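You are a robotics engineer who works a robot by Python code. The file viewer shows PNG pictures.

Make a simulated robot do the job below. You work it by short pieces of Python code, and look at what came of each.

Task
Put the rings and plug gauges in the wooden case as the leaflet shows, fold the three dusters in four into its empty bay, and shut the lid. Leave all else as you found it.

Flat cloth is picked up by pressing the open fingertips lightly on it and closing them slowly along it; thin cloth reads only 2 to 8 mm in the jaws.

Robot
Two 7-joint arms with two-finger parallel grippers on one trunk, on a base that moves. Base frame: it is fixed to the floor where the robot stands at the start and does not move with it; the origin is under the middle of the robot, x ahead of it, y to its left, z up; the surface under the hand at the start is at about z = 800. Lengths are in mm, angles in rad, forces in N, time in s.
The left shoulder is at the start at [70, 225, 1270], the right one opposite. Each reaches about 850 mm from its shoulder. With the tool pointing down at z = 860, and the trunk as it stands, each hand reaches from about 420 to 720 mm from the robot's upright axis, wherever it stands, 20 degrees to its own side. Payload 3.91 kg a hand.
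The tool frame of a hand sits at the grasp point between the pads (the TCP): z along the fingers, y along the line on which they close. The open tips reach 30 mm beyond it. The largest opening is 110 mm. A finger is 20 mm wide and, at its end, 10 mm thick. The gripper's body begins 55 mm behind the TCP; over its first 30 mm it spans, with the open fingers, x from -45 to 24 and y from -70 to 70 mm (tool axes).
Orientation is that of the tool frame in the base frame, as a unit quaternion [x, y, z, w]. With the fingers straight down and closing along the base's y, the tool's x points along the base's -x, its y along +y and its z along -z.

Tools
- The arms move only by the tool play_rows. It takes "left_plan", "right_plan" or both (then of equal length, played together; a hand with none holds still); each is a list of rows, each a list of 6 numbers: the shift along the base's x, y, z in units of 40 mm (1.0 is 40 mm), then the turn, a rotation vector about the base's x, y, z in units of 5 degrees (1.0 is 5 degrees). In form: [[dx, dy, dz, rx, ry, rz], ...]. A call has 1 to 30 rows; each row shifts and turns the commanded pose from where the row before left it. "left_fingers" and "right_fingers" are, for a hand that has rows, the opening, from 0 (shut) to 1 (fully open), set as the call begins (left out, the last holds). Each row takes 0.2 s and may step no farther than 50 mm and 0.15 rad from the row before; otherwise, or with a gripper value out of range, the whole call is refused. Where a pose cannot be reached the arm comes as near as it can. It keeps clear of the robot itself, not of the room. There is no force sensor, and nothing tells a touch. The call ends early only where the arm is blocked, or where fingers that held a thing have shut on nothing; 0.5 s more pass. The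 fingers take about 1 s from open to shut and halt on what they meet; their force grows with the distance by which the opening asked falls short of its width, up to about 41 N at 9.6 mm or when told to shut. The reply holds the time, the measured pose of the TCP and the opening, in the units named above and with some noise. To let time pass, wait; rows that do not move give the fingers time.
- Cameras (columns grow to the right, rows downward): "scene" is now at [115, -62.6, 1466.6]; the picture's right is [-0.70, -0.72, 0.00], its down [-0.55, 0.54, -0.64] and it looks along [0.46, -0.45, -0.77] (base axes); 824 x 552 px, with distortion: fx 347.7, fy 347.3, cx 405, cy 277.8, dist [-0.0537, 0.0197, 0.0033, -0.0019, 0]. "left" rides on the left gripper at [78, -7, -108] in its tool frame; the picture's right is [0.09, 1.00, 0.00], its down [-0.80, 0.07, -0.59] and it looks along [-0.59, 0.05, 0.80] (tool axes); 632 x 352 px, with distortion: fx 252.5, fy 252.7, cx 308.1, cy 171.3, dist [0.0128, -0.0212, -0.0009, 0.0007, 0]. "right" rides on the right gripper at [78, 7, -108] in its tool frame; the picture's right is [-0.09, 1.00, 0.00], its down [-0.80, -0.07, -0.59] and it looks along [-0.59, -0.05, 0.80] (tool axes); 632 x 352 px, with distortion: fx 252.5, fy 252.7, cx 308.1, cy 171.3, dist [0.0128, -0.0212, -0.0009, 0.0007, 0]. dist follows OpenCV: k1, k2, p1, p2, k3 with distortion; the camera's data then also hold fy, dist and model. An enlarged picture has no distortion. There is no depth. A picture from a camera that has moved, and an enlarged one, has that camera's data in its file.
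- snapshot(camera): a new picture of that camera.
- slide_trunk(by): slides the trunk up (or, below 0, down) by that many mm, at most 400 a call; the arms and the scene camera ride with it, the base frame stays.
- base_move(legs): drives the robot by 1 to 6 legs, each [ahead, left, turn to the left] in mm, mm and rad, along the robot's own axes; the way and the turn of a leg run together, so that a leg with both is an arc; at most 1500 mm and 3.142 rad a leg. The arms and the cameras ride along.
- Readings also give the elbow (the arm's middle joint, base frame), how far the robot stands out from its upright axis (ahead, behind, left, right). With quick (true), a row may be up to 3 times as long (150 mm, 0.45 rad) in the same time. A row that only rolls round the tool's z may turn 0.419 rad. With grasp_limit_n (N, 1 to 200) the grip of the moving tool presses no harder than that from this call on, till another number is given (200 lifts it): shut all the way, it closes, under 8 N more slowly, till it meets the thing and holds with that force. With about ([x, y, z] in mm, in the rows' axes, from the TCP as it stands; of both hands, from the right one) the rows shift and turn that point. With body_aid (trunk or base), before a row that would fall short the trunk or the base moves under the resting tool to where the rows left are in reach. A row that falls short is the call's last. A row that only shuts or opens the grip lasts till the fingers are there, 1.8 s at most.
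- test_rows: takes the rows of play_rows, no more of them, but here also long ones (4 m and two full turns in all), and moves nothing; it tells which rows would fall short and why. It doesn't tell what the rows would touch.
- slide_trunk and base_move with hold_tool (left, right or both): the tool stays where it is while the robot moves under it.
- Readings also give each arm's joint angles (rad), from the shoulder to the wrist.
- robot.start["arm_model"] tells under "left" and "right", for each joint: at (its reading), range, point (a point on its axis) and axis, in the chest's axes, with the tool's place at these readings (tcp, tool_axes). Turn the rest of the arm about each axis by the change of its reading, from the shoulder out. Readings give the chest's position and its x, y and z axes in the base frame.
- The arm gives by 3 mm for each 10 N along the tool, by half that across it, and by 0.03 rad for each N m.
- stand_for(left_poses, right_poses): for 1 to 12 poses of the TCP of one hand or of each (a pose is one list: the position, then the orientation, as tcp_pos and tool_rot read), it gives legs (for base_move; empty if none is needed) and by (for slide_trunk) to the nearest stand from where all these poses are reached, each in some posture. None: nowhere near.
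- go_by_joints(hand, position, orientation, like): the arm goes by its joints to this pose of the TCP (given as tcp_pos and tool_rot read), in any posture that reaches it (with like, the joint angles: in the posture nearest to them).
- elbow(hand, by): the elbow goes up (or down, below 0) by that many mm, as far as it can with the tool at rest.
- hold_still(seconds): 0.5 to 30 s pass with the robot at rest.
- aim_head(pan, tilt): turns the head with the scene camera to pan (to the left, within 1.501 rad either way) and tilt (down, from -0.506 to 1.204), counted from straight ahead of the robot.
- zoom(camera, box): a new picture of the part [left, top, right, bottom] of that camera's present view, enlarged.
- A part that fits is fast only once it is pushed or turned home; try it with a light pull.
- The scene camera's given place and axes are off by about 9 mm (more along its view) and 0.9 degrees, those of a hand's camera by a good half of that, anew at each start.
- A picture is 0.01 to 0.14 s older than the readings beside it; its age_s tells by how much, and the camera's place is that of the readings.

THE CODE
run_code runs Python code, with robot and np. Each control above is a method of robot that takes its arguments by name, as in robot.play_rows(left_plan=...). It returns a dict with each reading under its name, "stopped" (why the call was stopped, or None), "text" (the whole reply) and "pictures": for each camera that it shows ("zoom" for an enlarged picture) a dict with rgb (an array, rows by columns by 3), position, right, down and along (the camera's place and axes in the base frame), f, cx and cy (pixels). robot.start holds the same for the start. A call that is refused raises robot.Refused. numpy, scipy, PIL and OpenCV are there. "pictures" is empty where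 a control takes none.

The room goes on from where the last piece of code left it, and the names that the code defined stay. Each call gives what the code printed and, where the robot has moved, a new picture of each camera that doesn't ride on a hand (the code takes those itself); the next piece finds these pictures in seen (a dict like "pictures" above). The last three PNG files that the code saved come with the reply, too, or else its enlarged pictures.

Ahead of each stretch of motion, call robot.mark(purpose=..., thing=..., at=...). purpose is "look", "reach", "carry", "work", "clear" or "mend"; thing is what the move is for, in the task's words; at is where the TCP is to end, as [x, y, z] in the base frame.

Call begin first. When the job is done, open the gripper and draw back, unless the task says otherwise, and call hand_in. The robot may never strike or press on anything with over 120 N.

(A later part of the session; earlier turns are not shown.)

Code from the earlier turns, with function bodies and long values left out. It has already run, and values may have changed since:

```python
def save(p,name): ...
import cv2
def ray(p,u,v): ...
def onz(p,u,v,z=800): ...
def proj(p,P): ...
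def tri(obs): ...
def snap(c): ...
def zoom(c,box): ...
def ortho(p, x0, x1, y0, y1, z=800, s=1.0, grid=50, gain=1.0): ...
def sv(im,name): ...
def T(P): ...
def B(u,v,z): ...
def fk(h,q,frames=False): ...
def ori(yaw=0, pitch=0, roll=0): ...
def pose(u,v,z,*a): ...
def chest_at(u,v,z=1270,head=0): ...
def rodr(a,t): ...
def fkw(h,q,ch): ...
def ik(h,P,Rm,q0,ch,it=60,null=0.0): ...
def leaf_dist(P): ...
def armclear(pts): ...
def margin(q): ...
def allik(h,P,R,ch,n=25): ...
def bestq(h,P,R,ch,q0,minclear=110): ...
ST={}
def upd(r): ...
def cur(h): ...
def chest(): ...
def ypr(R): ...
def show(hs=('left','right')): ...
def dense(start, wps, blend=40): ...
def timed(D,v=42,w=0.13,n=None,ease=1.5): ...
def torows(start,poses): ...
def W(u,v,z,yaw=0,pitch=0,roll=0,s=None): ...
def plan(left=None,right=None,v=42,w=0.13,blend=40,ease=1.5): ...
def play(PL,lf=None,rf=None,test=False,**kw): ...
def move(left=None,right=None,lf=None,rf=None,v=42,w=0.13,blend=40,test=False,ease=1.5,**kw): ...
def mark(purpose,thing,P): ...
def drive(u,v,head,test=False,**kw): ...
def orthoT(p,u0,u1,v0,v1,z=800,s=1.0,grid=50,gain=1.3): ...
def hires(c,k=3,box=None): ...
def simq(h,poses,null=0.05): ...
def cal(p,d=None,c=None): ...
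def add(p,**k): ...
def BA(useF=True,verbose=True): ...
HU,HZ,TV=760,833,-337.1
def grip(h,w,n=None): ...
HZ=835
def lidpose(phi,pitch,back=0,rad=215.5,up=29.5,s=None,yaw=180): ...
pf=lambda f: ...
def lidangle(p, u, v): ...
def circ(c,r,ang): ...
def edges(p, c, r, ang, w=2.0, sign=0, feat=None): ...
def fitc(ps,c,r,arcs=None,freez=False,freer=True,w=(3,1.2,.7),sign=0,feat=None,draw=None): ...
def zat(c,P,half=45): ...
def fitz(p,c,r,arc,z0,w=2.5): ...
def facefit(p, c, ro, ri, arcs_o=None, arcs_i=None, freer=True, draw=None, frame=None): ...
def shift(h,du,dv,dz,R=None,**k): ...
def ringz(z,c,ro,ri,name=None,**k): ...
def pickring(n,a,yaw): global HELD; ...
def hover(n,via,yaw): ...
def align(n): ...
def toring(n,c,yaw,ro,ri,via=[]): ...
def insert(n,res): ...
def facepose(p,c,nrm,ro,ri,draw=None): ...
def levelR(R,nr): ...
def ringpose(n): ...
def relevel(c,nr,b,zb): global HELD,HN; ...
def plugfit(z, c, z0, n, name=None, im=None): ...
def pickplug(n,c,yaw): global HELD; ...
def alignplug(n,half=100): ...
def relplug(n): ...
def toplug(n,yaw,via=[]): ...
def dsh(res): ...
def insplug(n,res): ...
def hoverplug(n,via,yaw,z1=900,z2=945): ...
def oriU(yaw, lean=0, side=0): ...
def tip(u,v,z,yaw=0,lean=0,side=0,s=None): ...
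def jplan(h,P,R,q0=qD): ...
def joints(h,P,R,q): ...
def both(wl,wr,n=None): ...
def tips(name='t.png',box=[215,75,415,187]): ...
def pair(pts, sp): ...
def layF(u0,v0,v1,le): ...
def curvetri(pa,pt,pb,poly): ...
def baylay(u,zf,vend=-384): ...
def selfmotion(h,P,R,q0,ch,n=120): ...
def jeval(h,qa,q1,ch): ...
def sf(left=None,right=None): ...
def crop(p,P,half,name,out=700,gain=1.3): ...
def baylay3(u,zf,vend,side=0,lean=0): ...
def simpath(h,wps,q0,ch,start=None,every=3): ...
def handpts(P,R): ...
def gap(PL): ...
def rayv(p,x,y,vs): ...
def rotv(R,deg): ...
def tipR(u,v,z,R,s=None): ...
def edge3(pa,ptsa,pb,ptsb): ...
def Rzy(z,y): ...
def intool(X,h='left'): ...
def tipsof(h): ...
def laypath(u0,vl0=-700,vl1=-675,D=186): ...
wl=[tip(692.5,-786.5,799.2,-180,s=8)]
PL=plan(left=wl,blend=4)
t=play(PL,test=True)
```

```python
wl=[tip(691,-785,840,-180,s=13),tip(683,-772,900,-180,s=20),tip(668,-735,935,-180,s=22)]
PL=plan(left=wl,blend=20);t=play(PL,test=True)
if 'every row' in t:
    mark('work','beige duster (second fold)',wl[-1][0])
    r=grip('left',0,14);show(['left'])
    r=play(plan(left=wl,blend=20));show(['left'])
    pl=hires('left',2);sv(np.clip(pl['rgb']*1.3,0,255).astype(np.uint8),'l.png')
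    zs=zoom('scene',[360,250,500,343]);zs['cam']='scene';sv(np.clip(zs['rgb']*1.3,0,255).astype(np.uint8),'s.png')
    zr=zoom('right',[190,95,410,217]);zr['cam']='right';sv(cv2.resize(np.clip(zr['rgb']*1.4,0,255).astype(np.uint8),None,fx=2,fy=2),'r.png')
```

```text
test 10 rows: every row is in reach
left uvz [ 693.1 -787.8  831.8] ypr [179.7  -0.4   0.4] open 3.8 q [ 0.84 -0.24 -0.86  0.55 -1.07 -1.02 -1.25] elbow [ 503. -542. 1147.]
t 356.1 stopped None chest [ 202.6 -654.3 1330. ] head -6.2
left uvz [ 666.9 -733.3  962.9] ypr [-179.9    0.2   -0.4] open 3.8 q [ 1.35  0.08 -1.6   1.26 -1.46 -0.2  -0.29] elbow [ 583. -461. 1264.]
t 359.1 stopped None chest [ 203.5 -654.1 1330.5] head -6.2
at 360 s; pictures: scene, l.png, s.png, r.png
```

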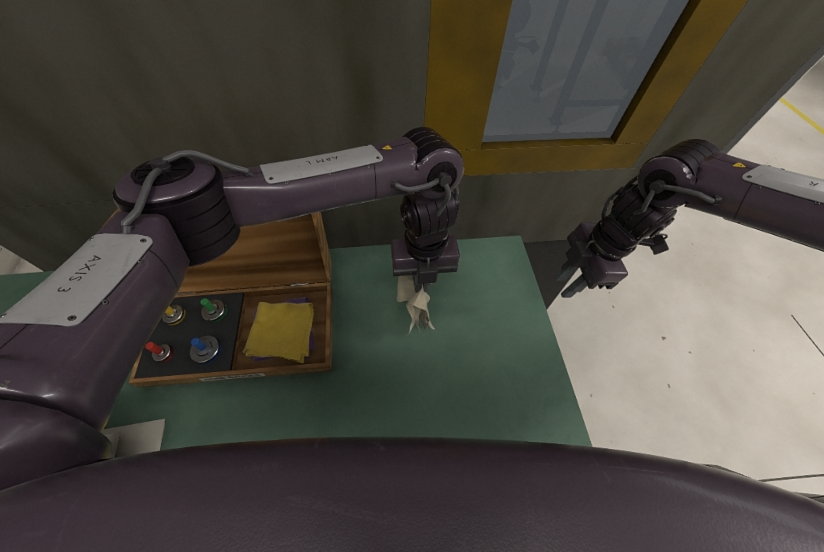

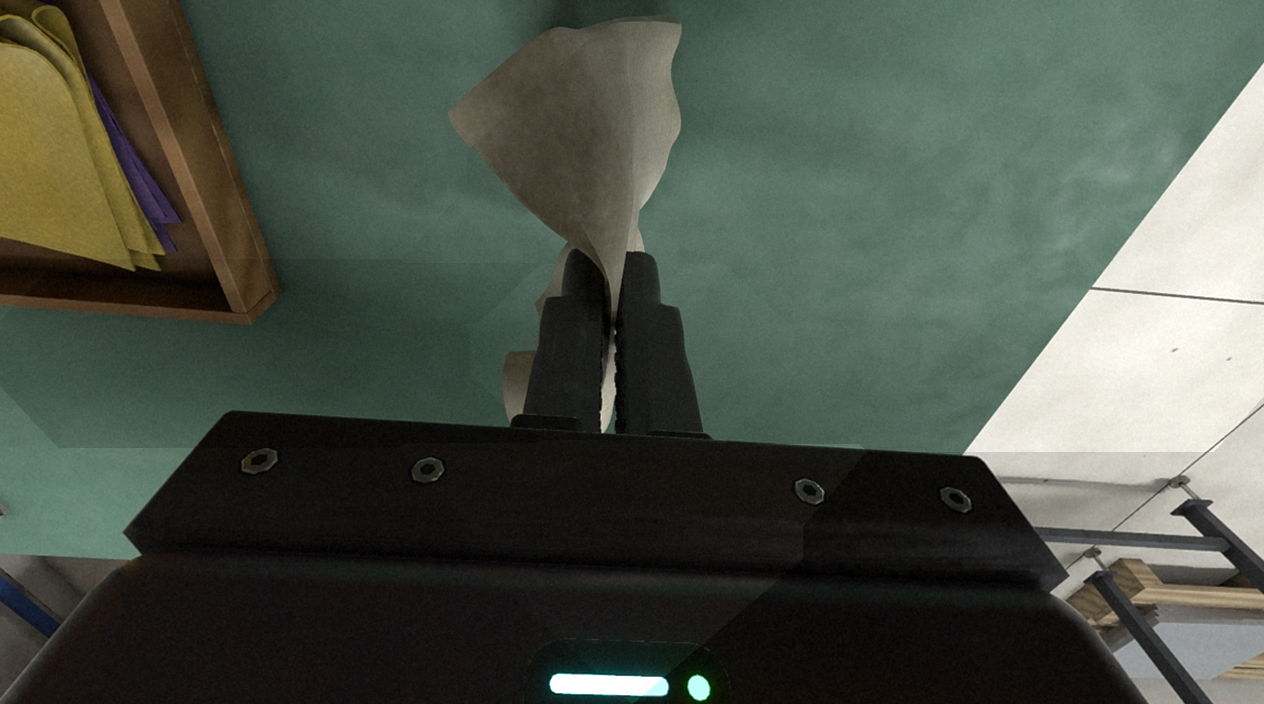

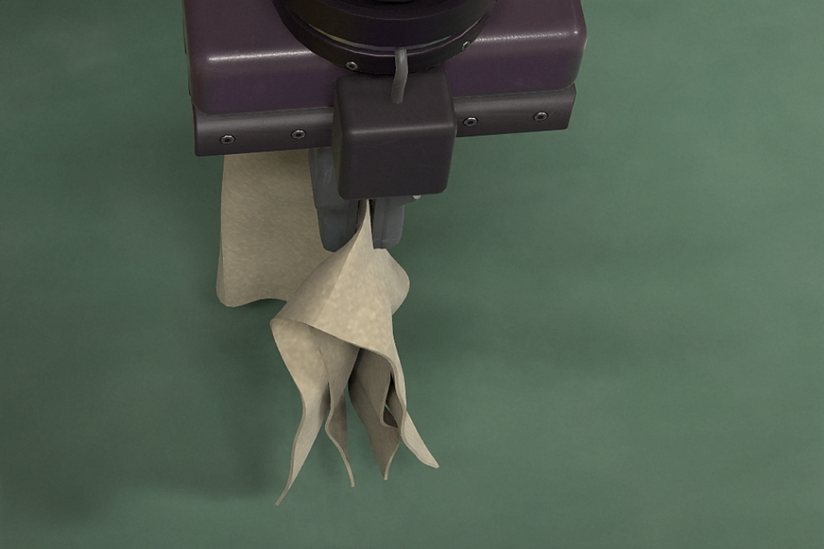

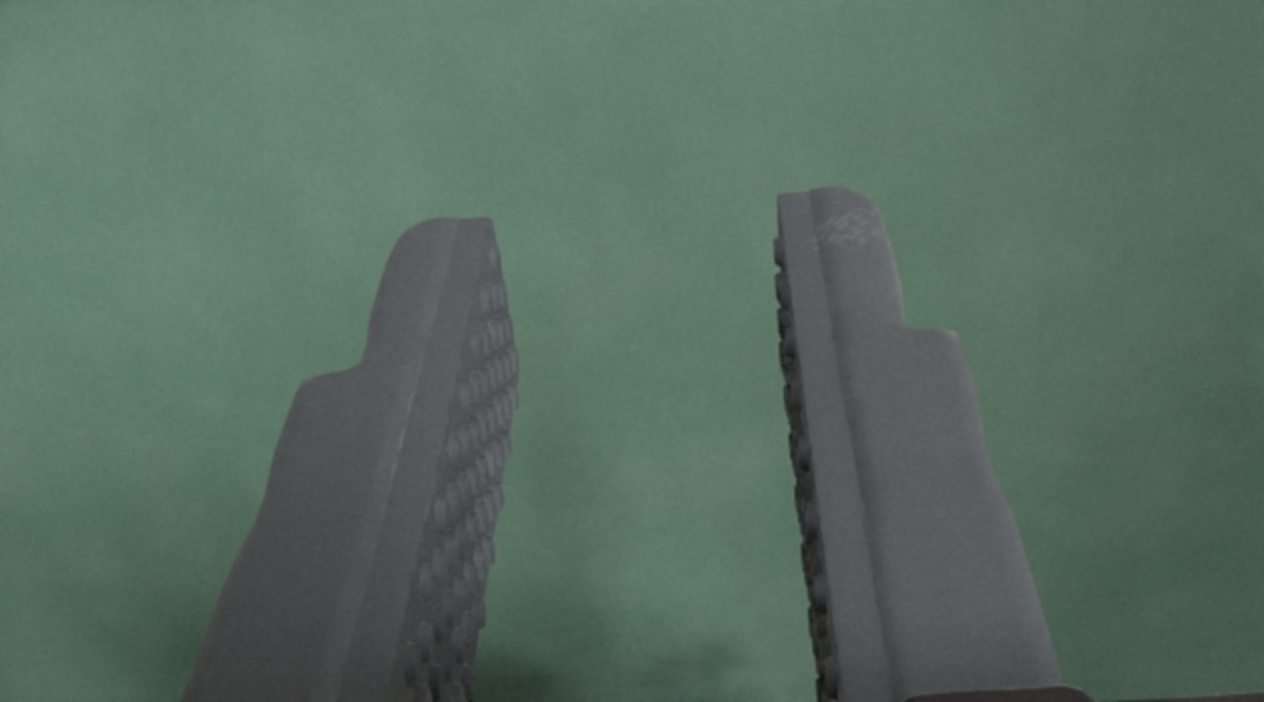

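```python
def baylay4(u=655,vend=-398,zf=840):
    return [tip(u-2,-600,938,-180,3,0),tip(u-2,-545,924,-180,3,0,s=22),tip(u,-490,898,-180,2,0,s=20),tip(u,-440,873,-180,0,0,s=18),tip(u,vend-14,zf+12,-180,0,0,s=14),tip(u,vend,zf,-180,0,0,s=10)]
wl=baylay4()
PL=plan(left=wl,v=30,blend=15);t=play(PL,test=True)
q=simpath('left',wl,ST['left_joint angles'],chest(),every=2)
for x,y,n in((277,504,'o+'),(353,486,'i+'),(386,479,'i-'),(438,467,'o-'),(222,300,'c+')):
    print(n,[T(onz(cal(zs),x,y,z)).round() for z in(830,845,860)])
for x,y,n in((450,115,'k1'),(680,22,'k2'),(555,27,'e')):
    print(n,[T(onz(cal(pl),x,y,z)).round() for z in(840,900,930,950)])
```

```text
test 20 rows: every row is in reach
     [ 666. -724.  963.] [1.59, 0.05, -1.95, 1.36, -1.21, 0.09, -0.14] 0 [ 592. -468. 1329.]
     [ 660. -670.  965.] [1.63, 0.23, -1.99, 1.58, -1.17, 0.03, -0.12] 0 [ 593. -414. 1341.]
     [ 653. -613.  967.] [1.64, 0.43, -1.99, 1.75, -1.17, -0.05, -0.16] 0 [ 583. -356. 1341.]
     [ 651. -569.  960.] [1.6, 0.58, -1.97, 1.82, -1.18, -0.12, -0.25] 0 [ 568. -313. 1331.]
     [ 652. -531.  947.] [1.54, 0.7, -1.94, 1.83, -1.18, -0.16, -0.36] 0 [ 551. -280. 1316.]
     [ 654. -497.  931.] [1.47, 0.8, -1.9, 1.81, -1.18, -0.2, -0.48] 0 [ 533. -256. 1301.]
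     [ 654. -465.  916.] [1.4, 0.88, -1.85, 1.78, -1.17, -0.21, -0.59] 0 [ 516. -238. 1289.]
     [ 655. -437.  900.] [1.33, 0.94, -1.81, 1.73, -1.16, -0.21, -0.7] 0 [ 502. -224. 1279.]
     [ 655. -415.  884.] [1.25, 0.98, -1.76, 1.69, -1.14, -0.23, -0.79] 0 [ 490. -215. 1269.]
     [ 655. -400.  872.] [1.19, 1.0, -1.71, 1.66, -1.12, -0.24, -0.85] 0 [ 481. -210. 1261.]
left worst 0.0 margin 0.26
o+ [array([ 612., -701.,  830.]), array([ 606., -701.,  845.]), array([ 600., -700.,  860.])]
i+ [array([ 617., -730.,  830.]), array([ 610., -728.,  845.]), array([ 604., -727.,  860.])]
i- [array([ 618., -742.,  830.]), array([ 612., -740.,  845.]), array([ 606., -739.,  860.])]
o- [array([ 621., -762.,  830.]), array([ 615., -760.,  845.]), array([ 608., -758.,  860.])]
c+ [array([ 698., -688.,  830.]), array([ 690., -688.,  845.]), array([ 682., -687.,  860.])]
k1 [array([ 686., -663.,  840.]), array([ 701., -680.,  900.]), array([ 709., -688.,  930.]), array([ 714., -694.,  950.])]
k2 [array([ 729., -753.,  840.]), array([ 733., -747.,  900.]), array([ 735., -743.,  930.]), array([ 736., -741.,  950.])]
e [array([ 722., -706.,  840.]), array([ 728., -712.,  900.]), array([ 731., -714.,  930.]), array([ 733., -716.,  950.])]
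at 360 s; pictures: scene
```

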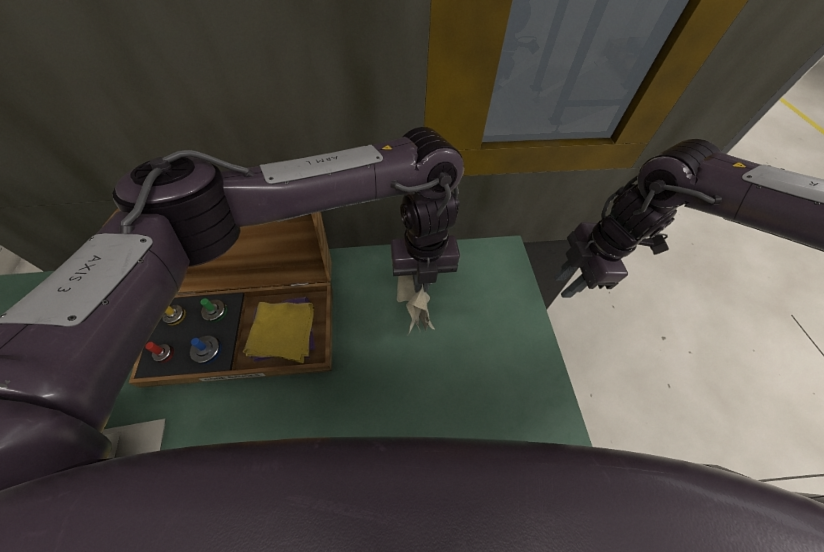

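```python
u=655
wl=[tip(u-1,-620,917,-180,3,0),tip(u-1,-560,907,-180,3,0,s=20),tip(u,-500,891,-180,2,0,s=19),tip(u,-446,868,-180,0,0,s=17),tip(u,-414,850,-180,0,0,s=13),tip(u,-399,841,-180,0,0,s=10)]
PL=plan(left=wl,v=28,blend=15);t=play(PL,test=True)
if 'every row' in t:
    mark('carry','beige duster (into the bay)',wl[-1][0])
    r=play(PL);show(['left'])
    pl=hires('left',2);sv(np.clip(pl['rgb']*1.3,0,255).astype(np.uint8),'l.png')
    zs=zoom('scene',[215,270,365,370]);zs['cam']='scene';sv(np.clip(zs['rgb']*1.3,0,255).astype(np.uint8),'s.png')
```

```text
test 20 rows: every row is in reach
left uvz [ 655.  -399.5  871. ] ypr [-179.9    0.2   -0.1] open 3.8 q [ 1.42  0.97 -2.03  1.69 -1.   -0.15 -0.77] elbow [ 495. -217. 1293.]
t 365.4 stopped None chest [ 203.  -651.6 1329.2] head -6.2
at 365 s; pictures: scene, l.png, s.png
```

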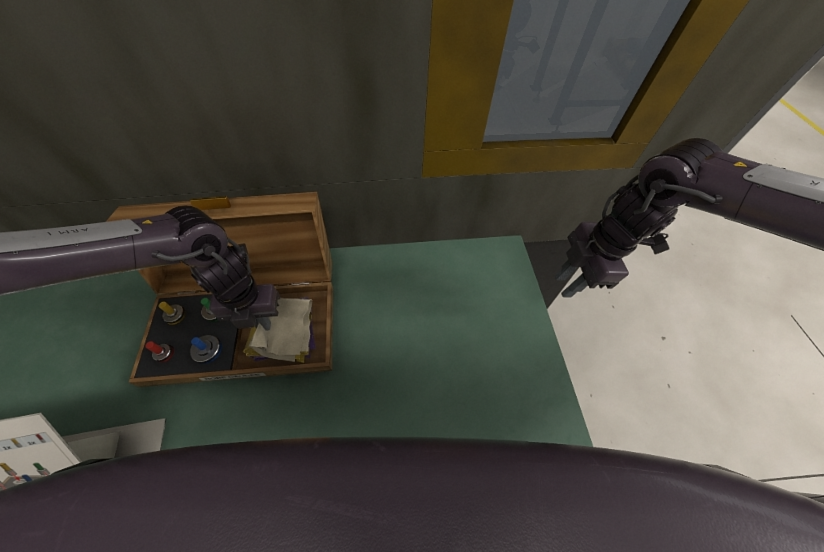

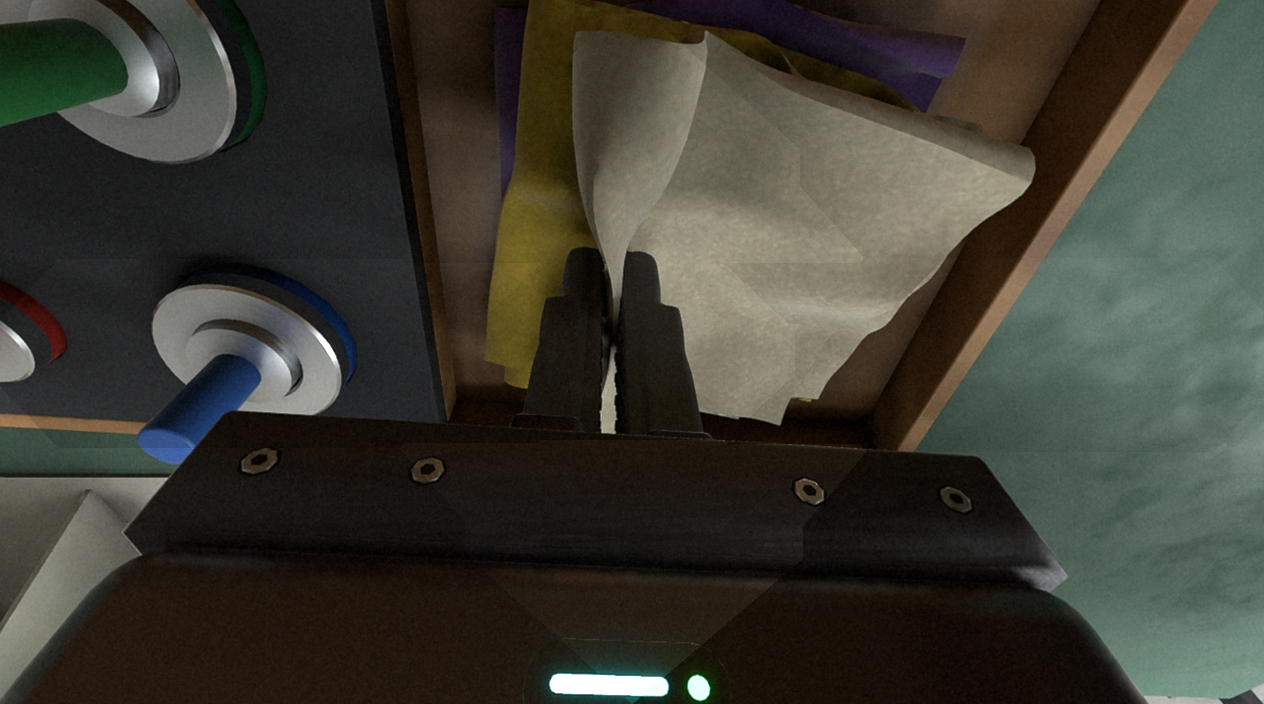

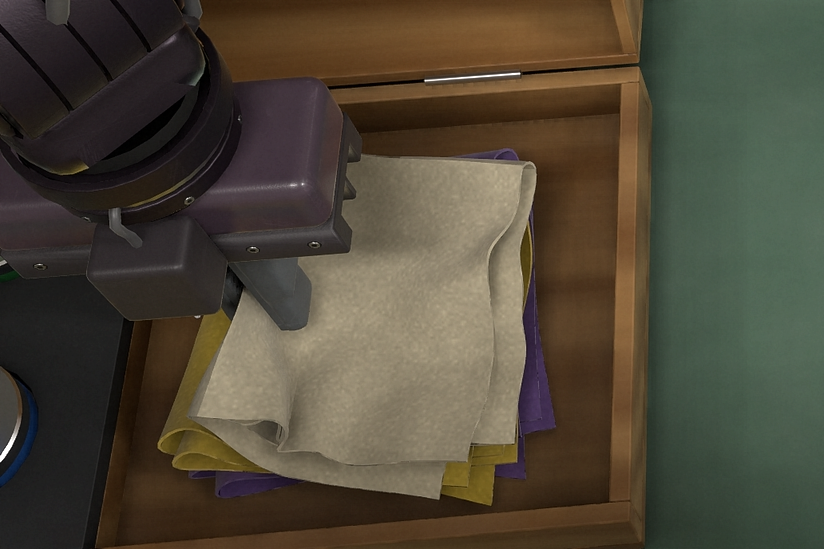

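```python
mark('clear','beige duster',tip(655,-375,890,-180)[0])
r=grip('left',46);show(['left'])
pl=hires('left',2);sv(np.clip(pl['rgb']*1.3,0,255).astype(np.uint8),'l.png')
zs=zoom('scene',[215,270,365,370]);zs['cam']='scene';sv(np.clip(zs['rgb']*1.3,0,255).astype(np.uint8),'s.png')
```

```text
left uvz [ 655.4 -399.7  870.6] ypr [-180.     0.2   -0.1] open 45.5 q [ 1.42  0.97 -2.03  1.69 -1.   -0.15 -0.77] elbow [ 495. -218. 1292.]
t 366.6 stopped None chest [ 203.  -651.6 1329.2] head -6.2
at 367 s; pictures: scene, l.png, s.png
```

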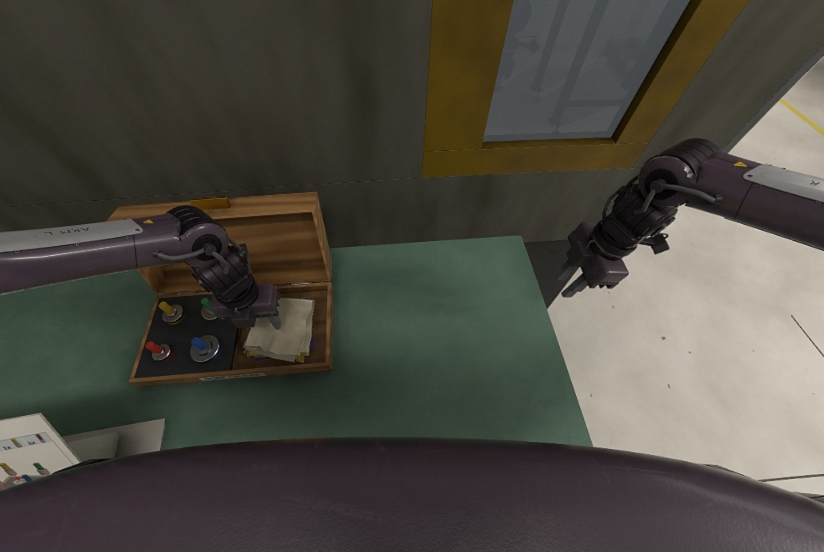

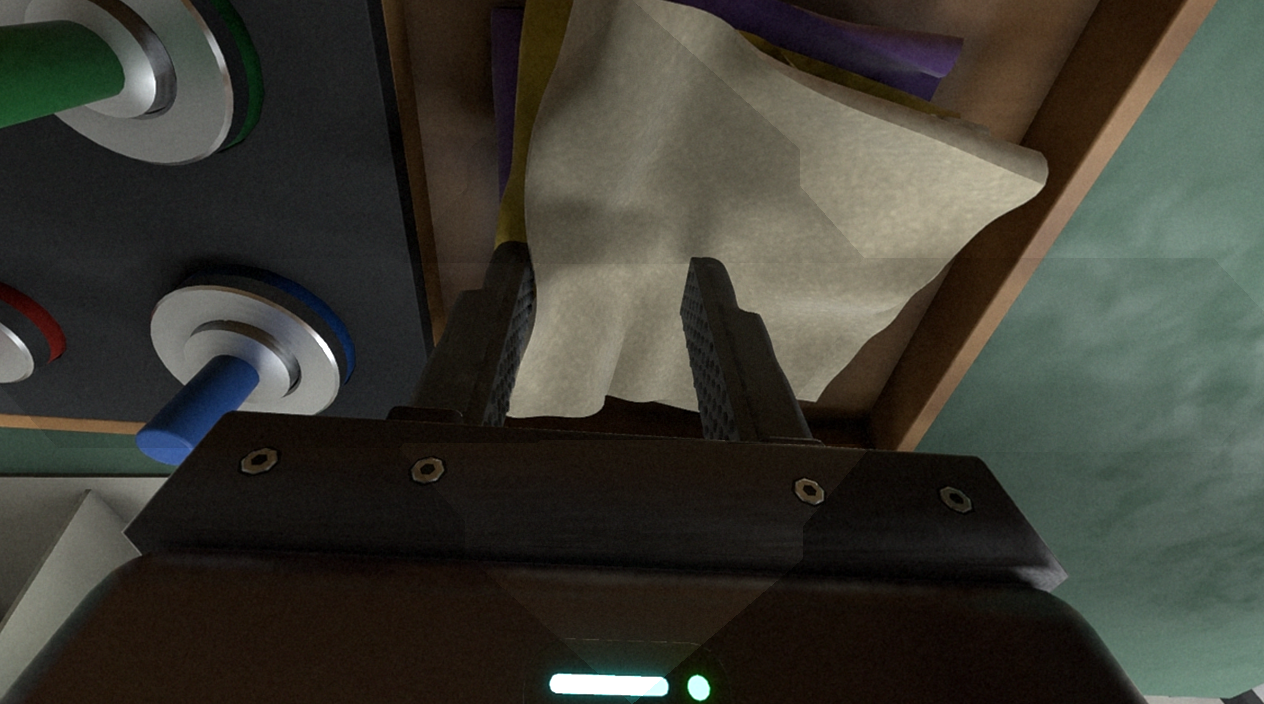

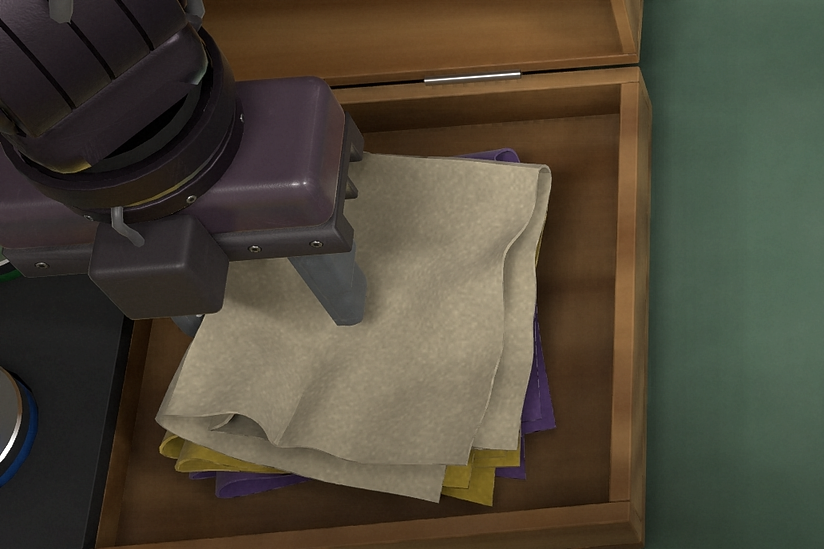

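```python
out=[tip(655,-389,858,-180,0,0,s=12),tip(645,-380,930,-180,5,0,s=28)]
app=[tip(660,-350,1050,-180,20,0),lidpose(103,28,55),lidpose(103,28,0,s=12)]
def arc(p0=20,p1=28,a=103,b=0): return [lidpose(f,p0+(p1-p0)*np.clip((f-30)/65,0,1)) for f in np.linspace(a,b,12)[1:]]
c0=chest()
for du,dz,p0 in((0,0,8),(0,100,8),(-80,0,15),(-80,60,15),(-120,0,20)):
    ch=(c0[0]+B(du,0,dz),c0[1]);print('du',du,'dz',dz,'p0',p0)
    q=simpath('left',out+app+arc(p0),ST['left_joint angles'],ch,every=0);print(q.round(2),T(fkw('left',q,ch)[2][3]).round())
for p0 in(4,8,12,20):
    PL=plan(left=out+app+arc(p0),blend=10);play(PL,test=True)
```

```text
du 0 dz 0 p0 8
left worst 0.0 margin 0.15
[ 0.76  1.5  -1.47  2.12 -0.84 -0.47 -1.02] [ 354. -139. 1299.]
du 0 dz 100 p0 8
left worst 0.0 margin 0.43
[ 0.47  1.28 -1.38  1.83 -0.6  -0.51 -1.22] [ 372. -157. 1338.]
du -80 dz 0 p0 15
left worst 0.0 margin 0.22
[ 0.85  1.39 -1.47  1.97 -0.79 -0.47 -1.09] [ 298. -148. 1281.]
du -80 dz 60 p0 15
left worst 0.0 margin 0.33
[ 0.66  1.28 -1.41  1.81 -0.64 -0.49 -1.21] [ 308. -159. 1307.]
du -120 dz 0 p0 20
left worst 0.0 margin 0.25
[ 0.84  1.35 -1.44  1.9  -0.71 -0.49 -1.15] [ 267. -152. 1272.]
test 26 rows: every row is in reach
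test 26 rows: every row is in reach
test 26 rows: every row is in reach
test 26 rows: every row is in reach
at 367 s; pictures: scene
```

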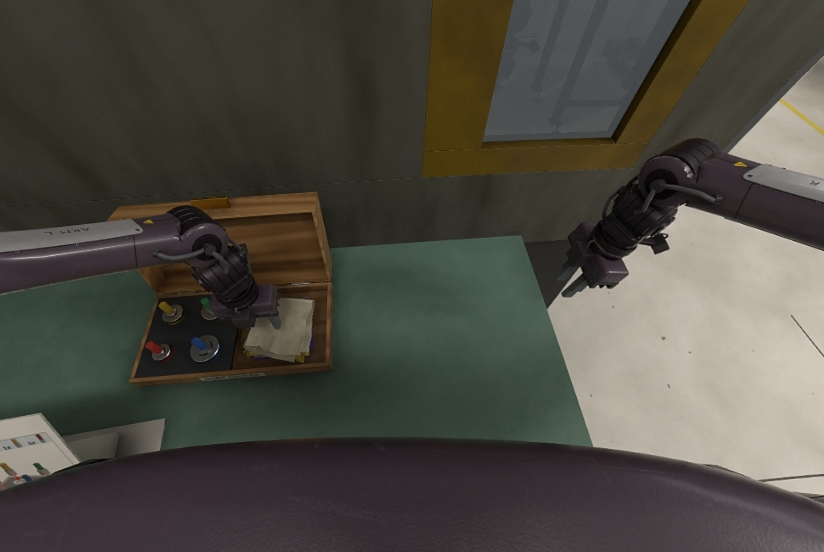

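```python
wl=[tip(655,-396,866,-180,0,0,s=11),tip(655,-380,950,-180,8,0,s=30),tip(690,-350,1045,-180,22,0)]
PL=plan(left=wl,v=36,blend=20);t=play(PL,test=True)
if 'every row' in t:
    mark('clear','beige duster',wl[-1][0])
    r=play(PL,lf=92);show(['left'])
    pl=hires('left',2);sv(np.clip(pl['rgb']*1.3,0,255).astype(np.uint8),'l.png')
    zs=zoom('scene',[215,280,355,373]);zs['cam']='scene';sv(np.clip(zs['rgb']*1.3,0,255).astype(np.uint8),'s.png')
    sv(orthoT(cal(zs),550,780,-550,-310,832,3.4,20),'o.png')
```

```text
test 10 rows: every row is in reach
left uvz [ 679.4 -348.9 1073.4] ypr [179.8 -22.2  -0.1] open 92.0 q [ 1.79  1.46 -1.83  2.15 -1.24 -0.28 -0.82] elbow [ 374. -145. 1337.]
t 369.1 stopped None chest [ 202.4 -651.2 1330. ] head -6.2
at 369 s; pictures: scene, l.png, s.png, o.png
```

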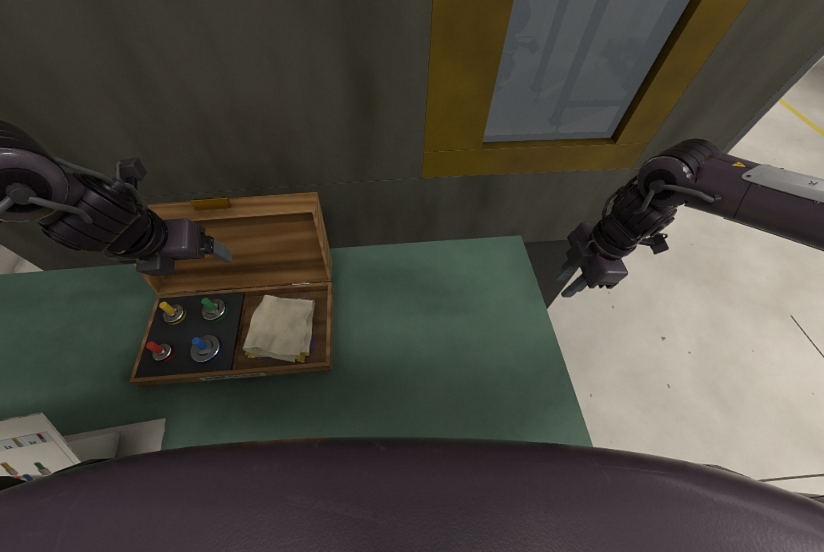

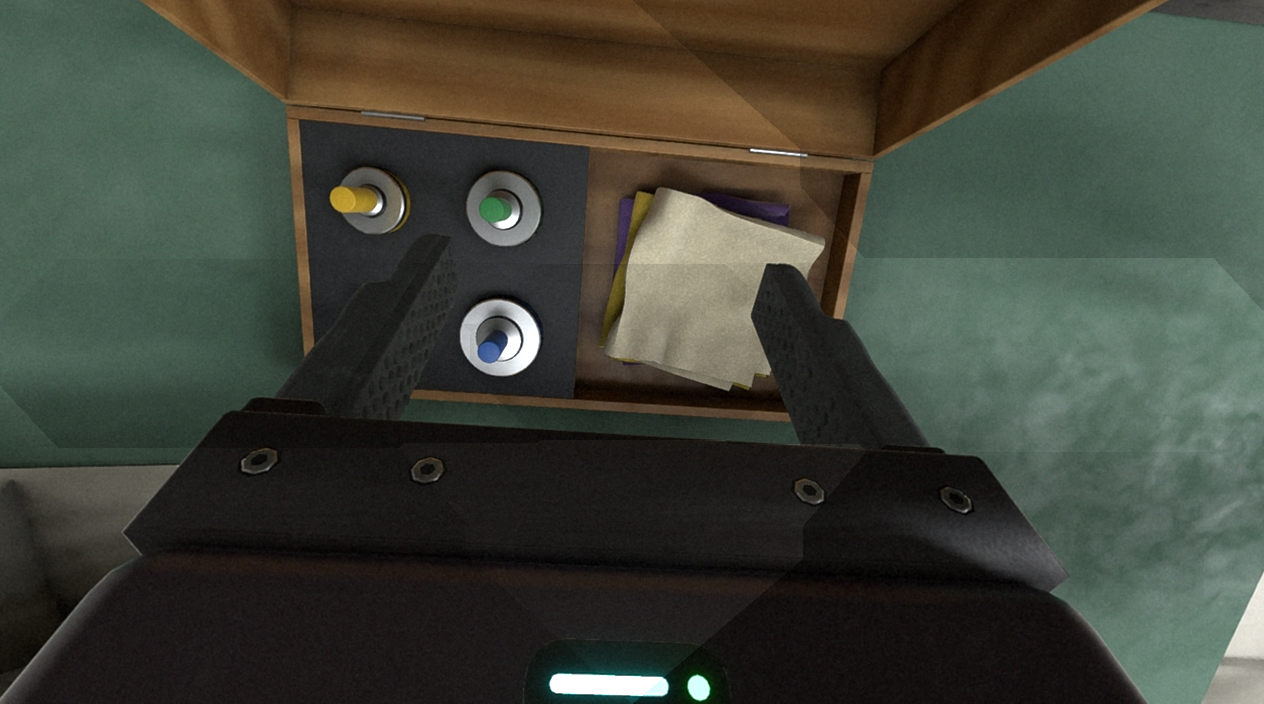

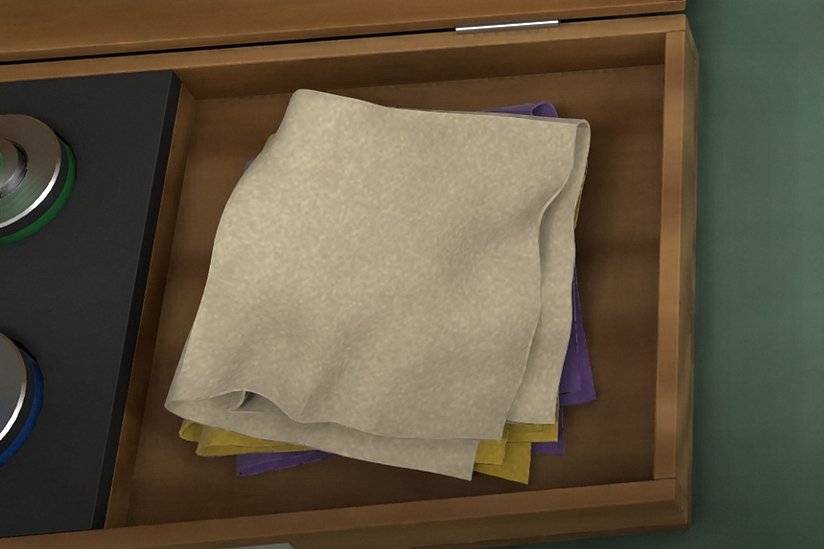

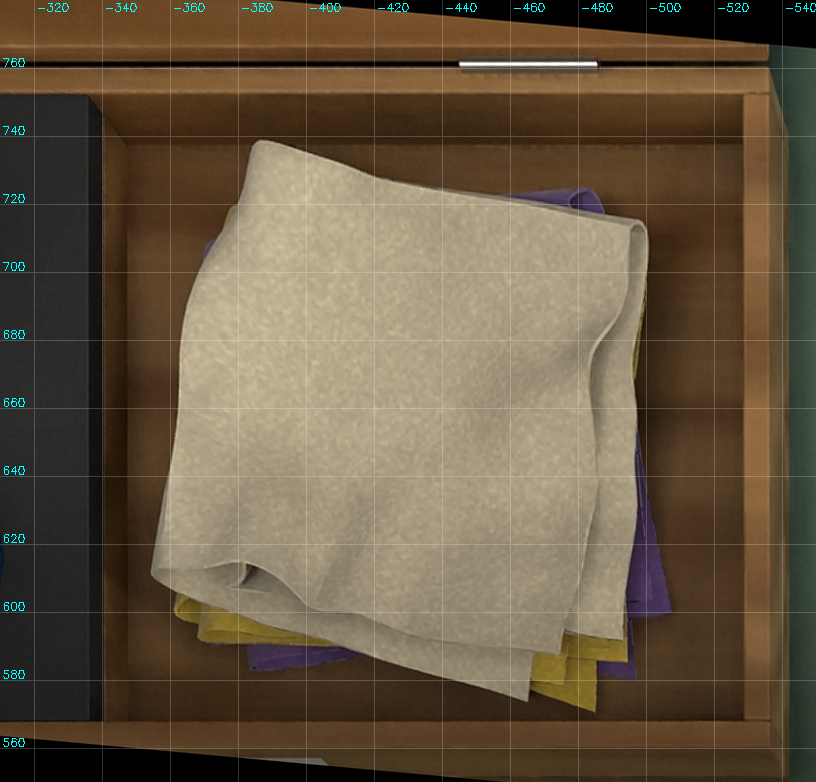

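```python
for n,a,b in(('far-left',(300,92),(660,190)),('far-right',(585,122),(822,240)),('near-left',(168,405),(607,352)),('corner',(472,478),(729,389)),('case far right',(688,12),(872,160))):
    X,e=tri([(cal(zs),*a),(cal(pl),*b)]);print(n,T(X).round(1),e.round(1))
zt=zoom('scene',[165,178,255,238]);zt['cam']='scene'
im=np.ascontiguousarray(np.clip(zt['rgb']*1.5,0,255).astype(np.uint8))
def lidpt(phi,rad,up,v):
    a=np.radians(phi);return B(HU-rad*np.cos(a)+up*np.sin(a),v,HZ+rad*np.sin(a)+up*np.cos(a))
for rad in(200,215.5,225):
    for v in(TV-35,TV+35):
        q=proj(cal(zt),lidpt(103,rad,29.5,v))[0];cv2.circle(im,(int(q[0]),int(q[1])),3,(255,0,0),-1)
for up in(0,62):
    for v in(TV-60,TV+60):
        q=proj(cal(zt),lidpt(103,200,up,v))[0];cv2.circle(im,(int(q[0]),int(q[1])),3,(0,255,0),-1)
sv(im,'t.png')
z=zoom('left',[130,40,450,218]);sv(cv2.resize(np.clip(z['rgb']*1.4,0,255).astype(np.uint8),None,fx=2,fy=2),'l.png')
z=zoom('scene',[120,280,260,385]);sv(np.clip(z['rgb']*1.4,0,255).astype(np.uint8),'s.png')
print(HU,HZ,TV)
```

```text
far-left [ 729.8 -388.7  841.1] [2.8 2.8]
far-right [ 704.4 -502.1  848.4] [0.3 0.3]
near-left [ 609.3 -359.1  838. ] [0.9 0.9]
corner [ 580.  -461.7  817.4] [0.3 0.3]
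case far right [ 762.2 -536.5  829.2] [0.6 0.6]
760 835 -337.1
at 369 s; pictures: t.png, l.png, s.png
```

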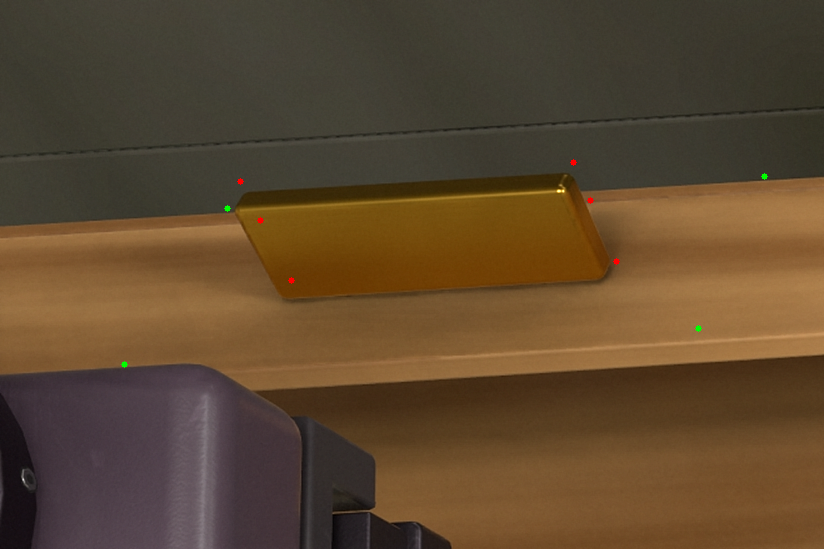

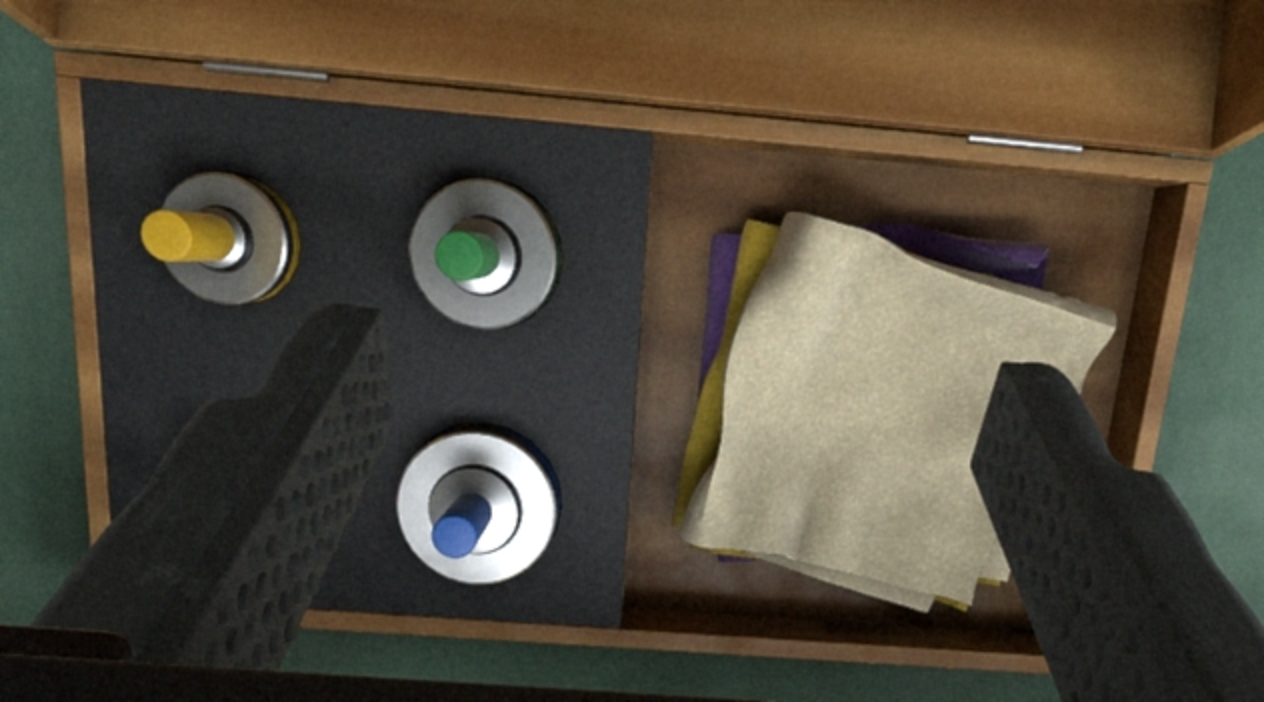

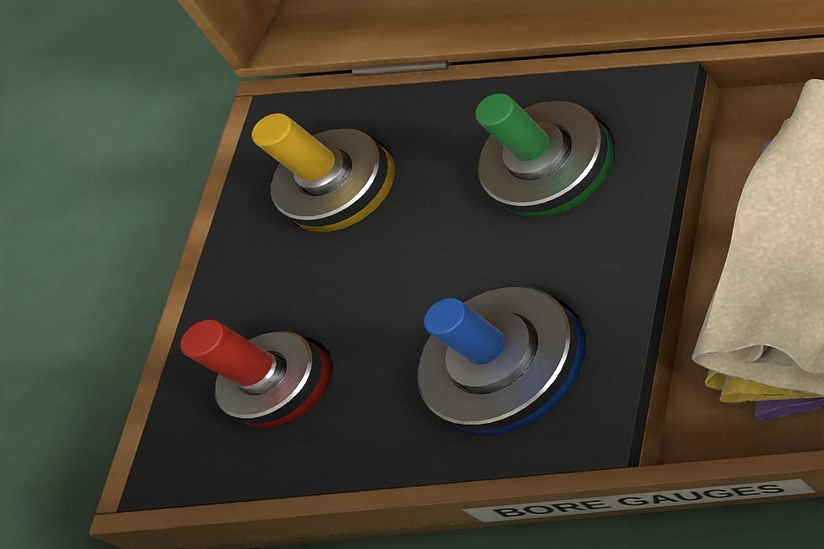

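```python
wl=[tip(770,-339,1085,-180,27,0),lidpose(102.5,28,42,s=24)]
PL=plan(left=wl,v=36,blend=30);t=play(PL,test=True)
if 'every row' in t:
    mark('reach','lid (its tab)',lidpose(102.5,28)[0])
    r=play(PL);show(['left'])
    zl=zoom('left',[190,50,430,184]);zl['cam']='left'
    zt=zoom('scene',[165,168,255,228]);zt['cam']='scene'
    out=[]
    for z in(zl,zt):
        im=np.ascontiguousarray(np.clip(z['rgb']*1.4,0,255).astype(np.uint8))
        for rad in(200,215.5,222):
            for v in(TV-35,TV+35):
                q=proj(cal(z),lidpt(102.5,rad,29.5,v))[0];cv2.circle(im,(int(q[0]),int(q[1])),2,(255,0,0),-1)
        for up in(0,62):
            for v in(TV-60,TV+60):
                q=proj(cal(z),lidpt(102.5,200,up,v))[0];cv2.circle(im,(int(q[0]),int(q[1])),2,(0,255,0),-1)
        out.append(im)
    sv(cv2.resize(out[0],None,fx=2,fy=2),'l.png');sv(out[1],'t.png')
```

```text
test 6 rows: every row is in reach
left uvz [ 804.7 -337.6 1095. ] ypr [-180.   -27.7    0.3] open 92.0 q [ 1.8   1.21 -1.84  1.73 -1.1  -0.21 -0.98] elbow [ 441. -175. 1353.]
t 370.7 stopped None chest [ 203.  -651.3 1329.6] head -6.2
at 371 s; pictures: scene, l.png, t.png
```

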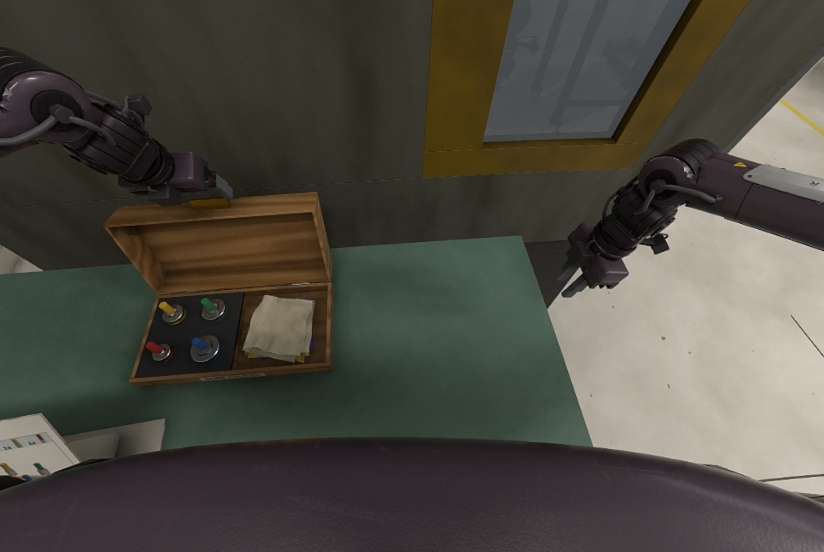

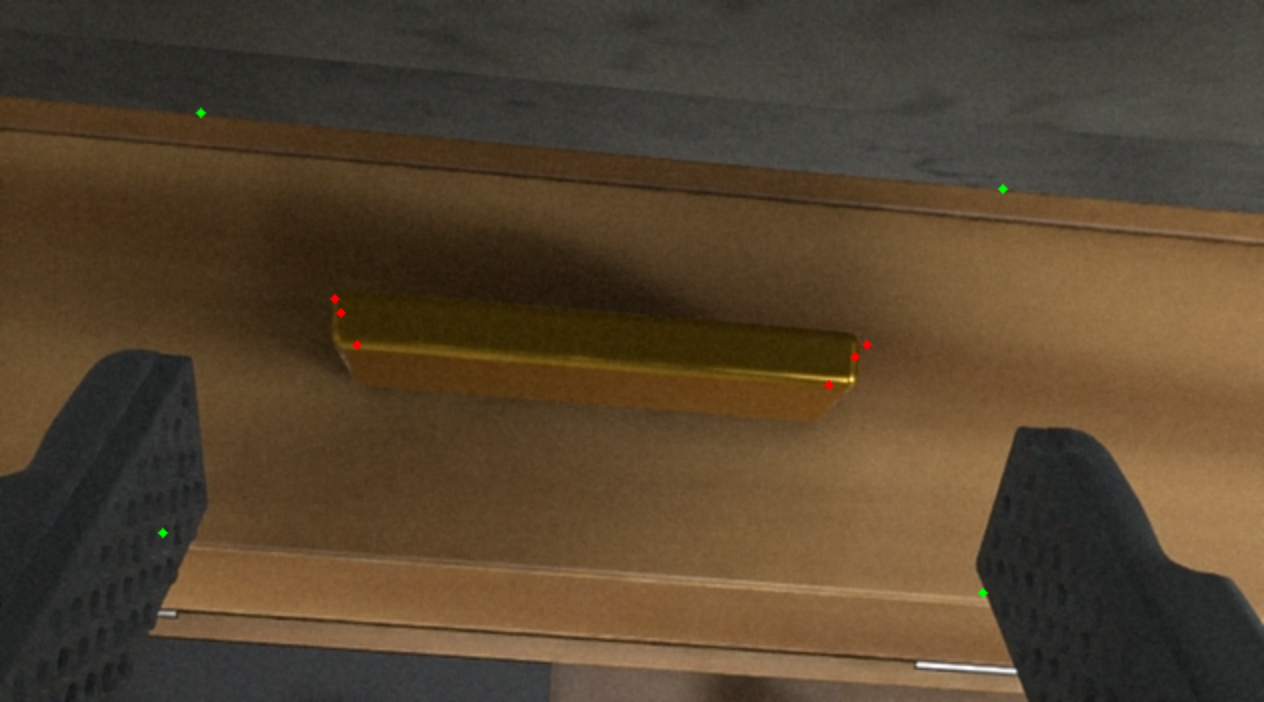

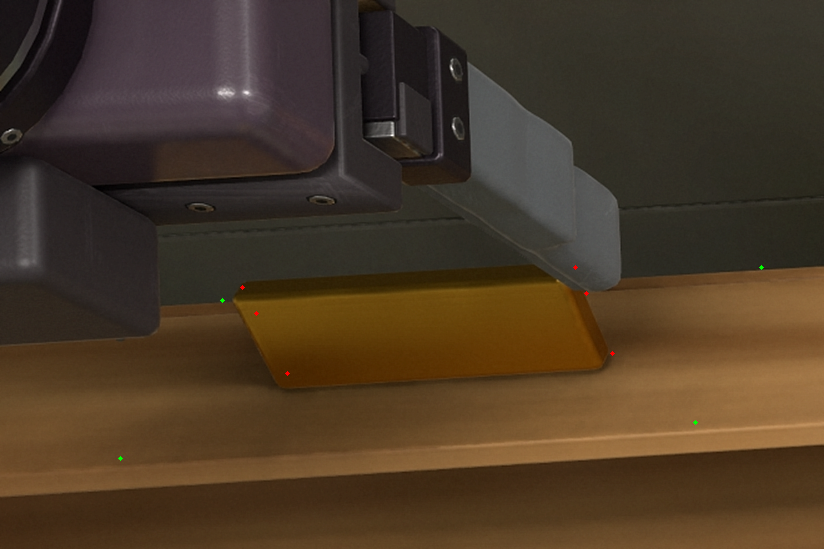

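```python
wl=[lidpose(102.3,28,0,s=14)]
PL=plan(left=wl);t=play(PL,test=True)
if 'every row' in t:
    mark('reach','lid (its tab)',wl[-1][0])
    r=play(PL,lf=84);r=grip('left',0,14);show(['left'])
    zl=zoom('left',[190,70,430,204]);zl['cam']='left';sv(cv2.resize(np.clip(zl['rgb']*1.4,0,255).astype(np.uint8),None,fx=2,fy=2),'l.png')
    zt=zoom('scene',[165,168,255,228]);sv(np.clip(zt['rgb']*1.4,0,255).astype(np.uint8),'t.png')
    pf2=lambda f:17+11*np.clip((f-30)/65,0,1)
    fs=[102.3-(102.3-4)*(0.5*(1-np.cos(np.pi*k/21))/2+0.5*k/21) for k in range(1,22)]
    PLc={'left':[lidpose(f,pf2(f))[:2] for f in fs]}
    play(PLc,test=True)
    q=np.array(ST['left_joint angles'])
    for P,R in PLc['left'][::2]:
        q,e,pts=ik('left',P,R.as_matrix(),q,chest(),it=25,null=.3);print(T(P).round(),q.round(2),round(e),T(pts[3]).round(),round(armclear(pts)))
```

```text
test 5 rows: every row is in reach
left uvz [ 824.5 -336.5 1058.5] ypr [180.  -28.3  -0.2] open 70.0 q [ 1.71  1.15 -1.87  1.64 -0.98 -0.23 -1.02] elbow [ 458. -184. 1344.]
t 373.7 stopped None chest [ 202.5 -651.2 1329.7] head -6.2
test 21 rows: every row is in reach
[ 815. -337. 1062.] [ 1.6   1.17 -1.71  1.66 -1.04 -0.27 -1.03] 0 [ 455. -179. 1330.] 268
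[ 790. -337. 1068.] [ 1.57  1.24 -1.64  1.76 -1.09 -0.29 -1.01] 0 [ 437. -168. 1327.] 264
[ 757. -337. 1072.] [ 1.57  1.31 -1.62  1.88 -1.15 -0.29 -0.96] 0 [ 418. -158. 1327.] 264
[ 718. -337. 1070.] [ 1.56  1.39 -1.61  2.   -1.19 -0.3  -0.91] 0 [ 394. -149. 1327.] 263
[ 677. -337. 1060.] [ 1.5   1.48 -1.58  2.13 -1.21 -0.31 -0.88] 0 [ 369. -141. 1325.] 241
[ 637. -337. 1040.] [ 1.39  1.56 -1.54  2.23 -1.18 -0.33 -0.87] 0 [ 344. -135. 1325.] 208
[ 602. -337. 1013.] [ 1.25  1.62 -1.52  2.29 -1.1  -0.38 -0.89] 0 [ 327. -133. 1328.] 177
[ 576. -337.  981.] [ 1.1   1.65 -1.52  2.31 -0.98 -0.44 -0.94] 0 [ 319. -132. 1332.] 152
[ 557. -337.  949.] [ 0.95  1.66 -1.53  2.3  -0.81 -0.51 -1.02] 0 [ 318. -132. 1333.] 134
[ 546. -337.  922.] [ 0.81  1.64 -1.53  2.27 -0.67 -0.55 -1.1 ] 0 [ 323. -133. 1329.] 121
[ 541. -337.  900.] [ 0.71  1.61 -1.51  2.23 -0.57 -0.57 -1.15] 0 [ 330. -133. 1322.] 111
at 374 s; pictures: scene, l.png, t.png
```

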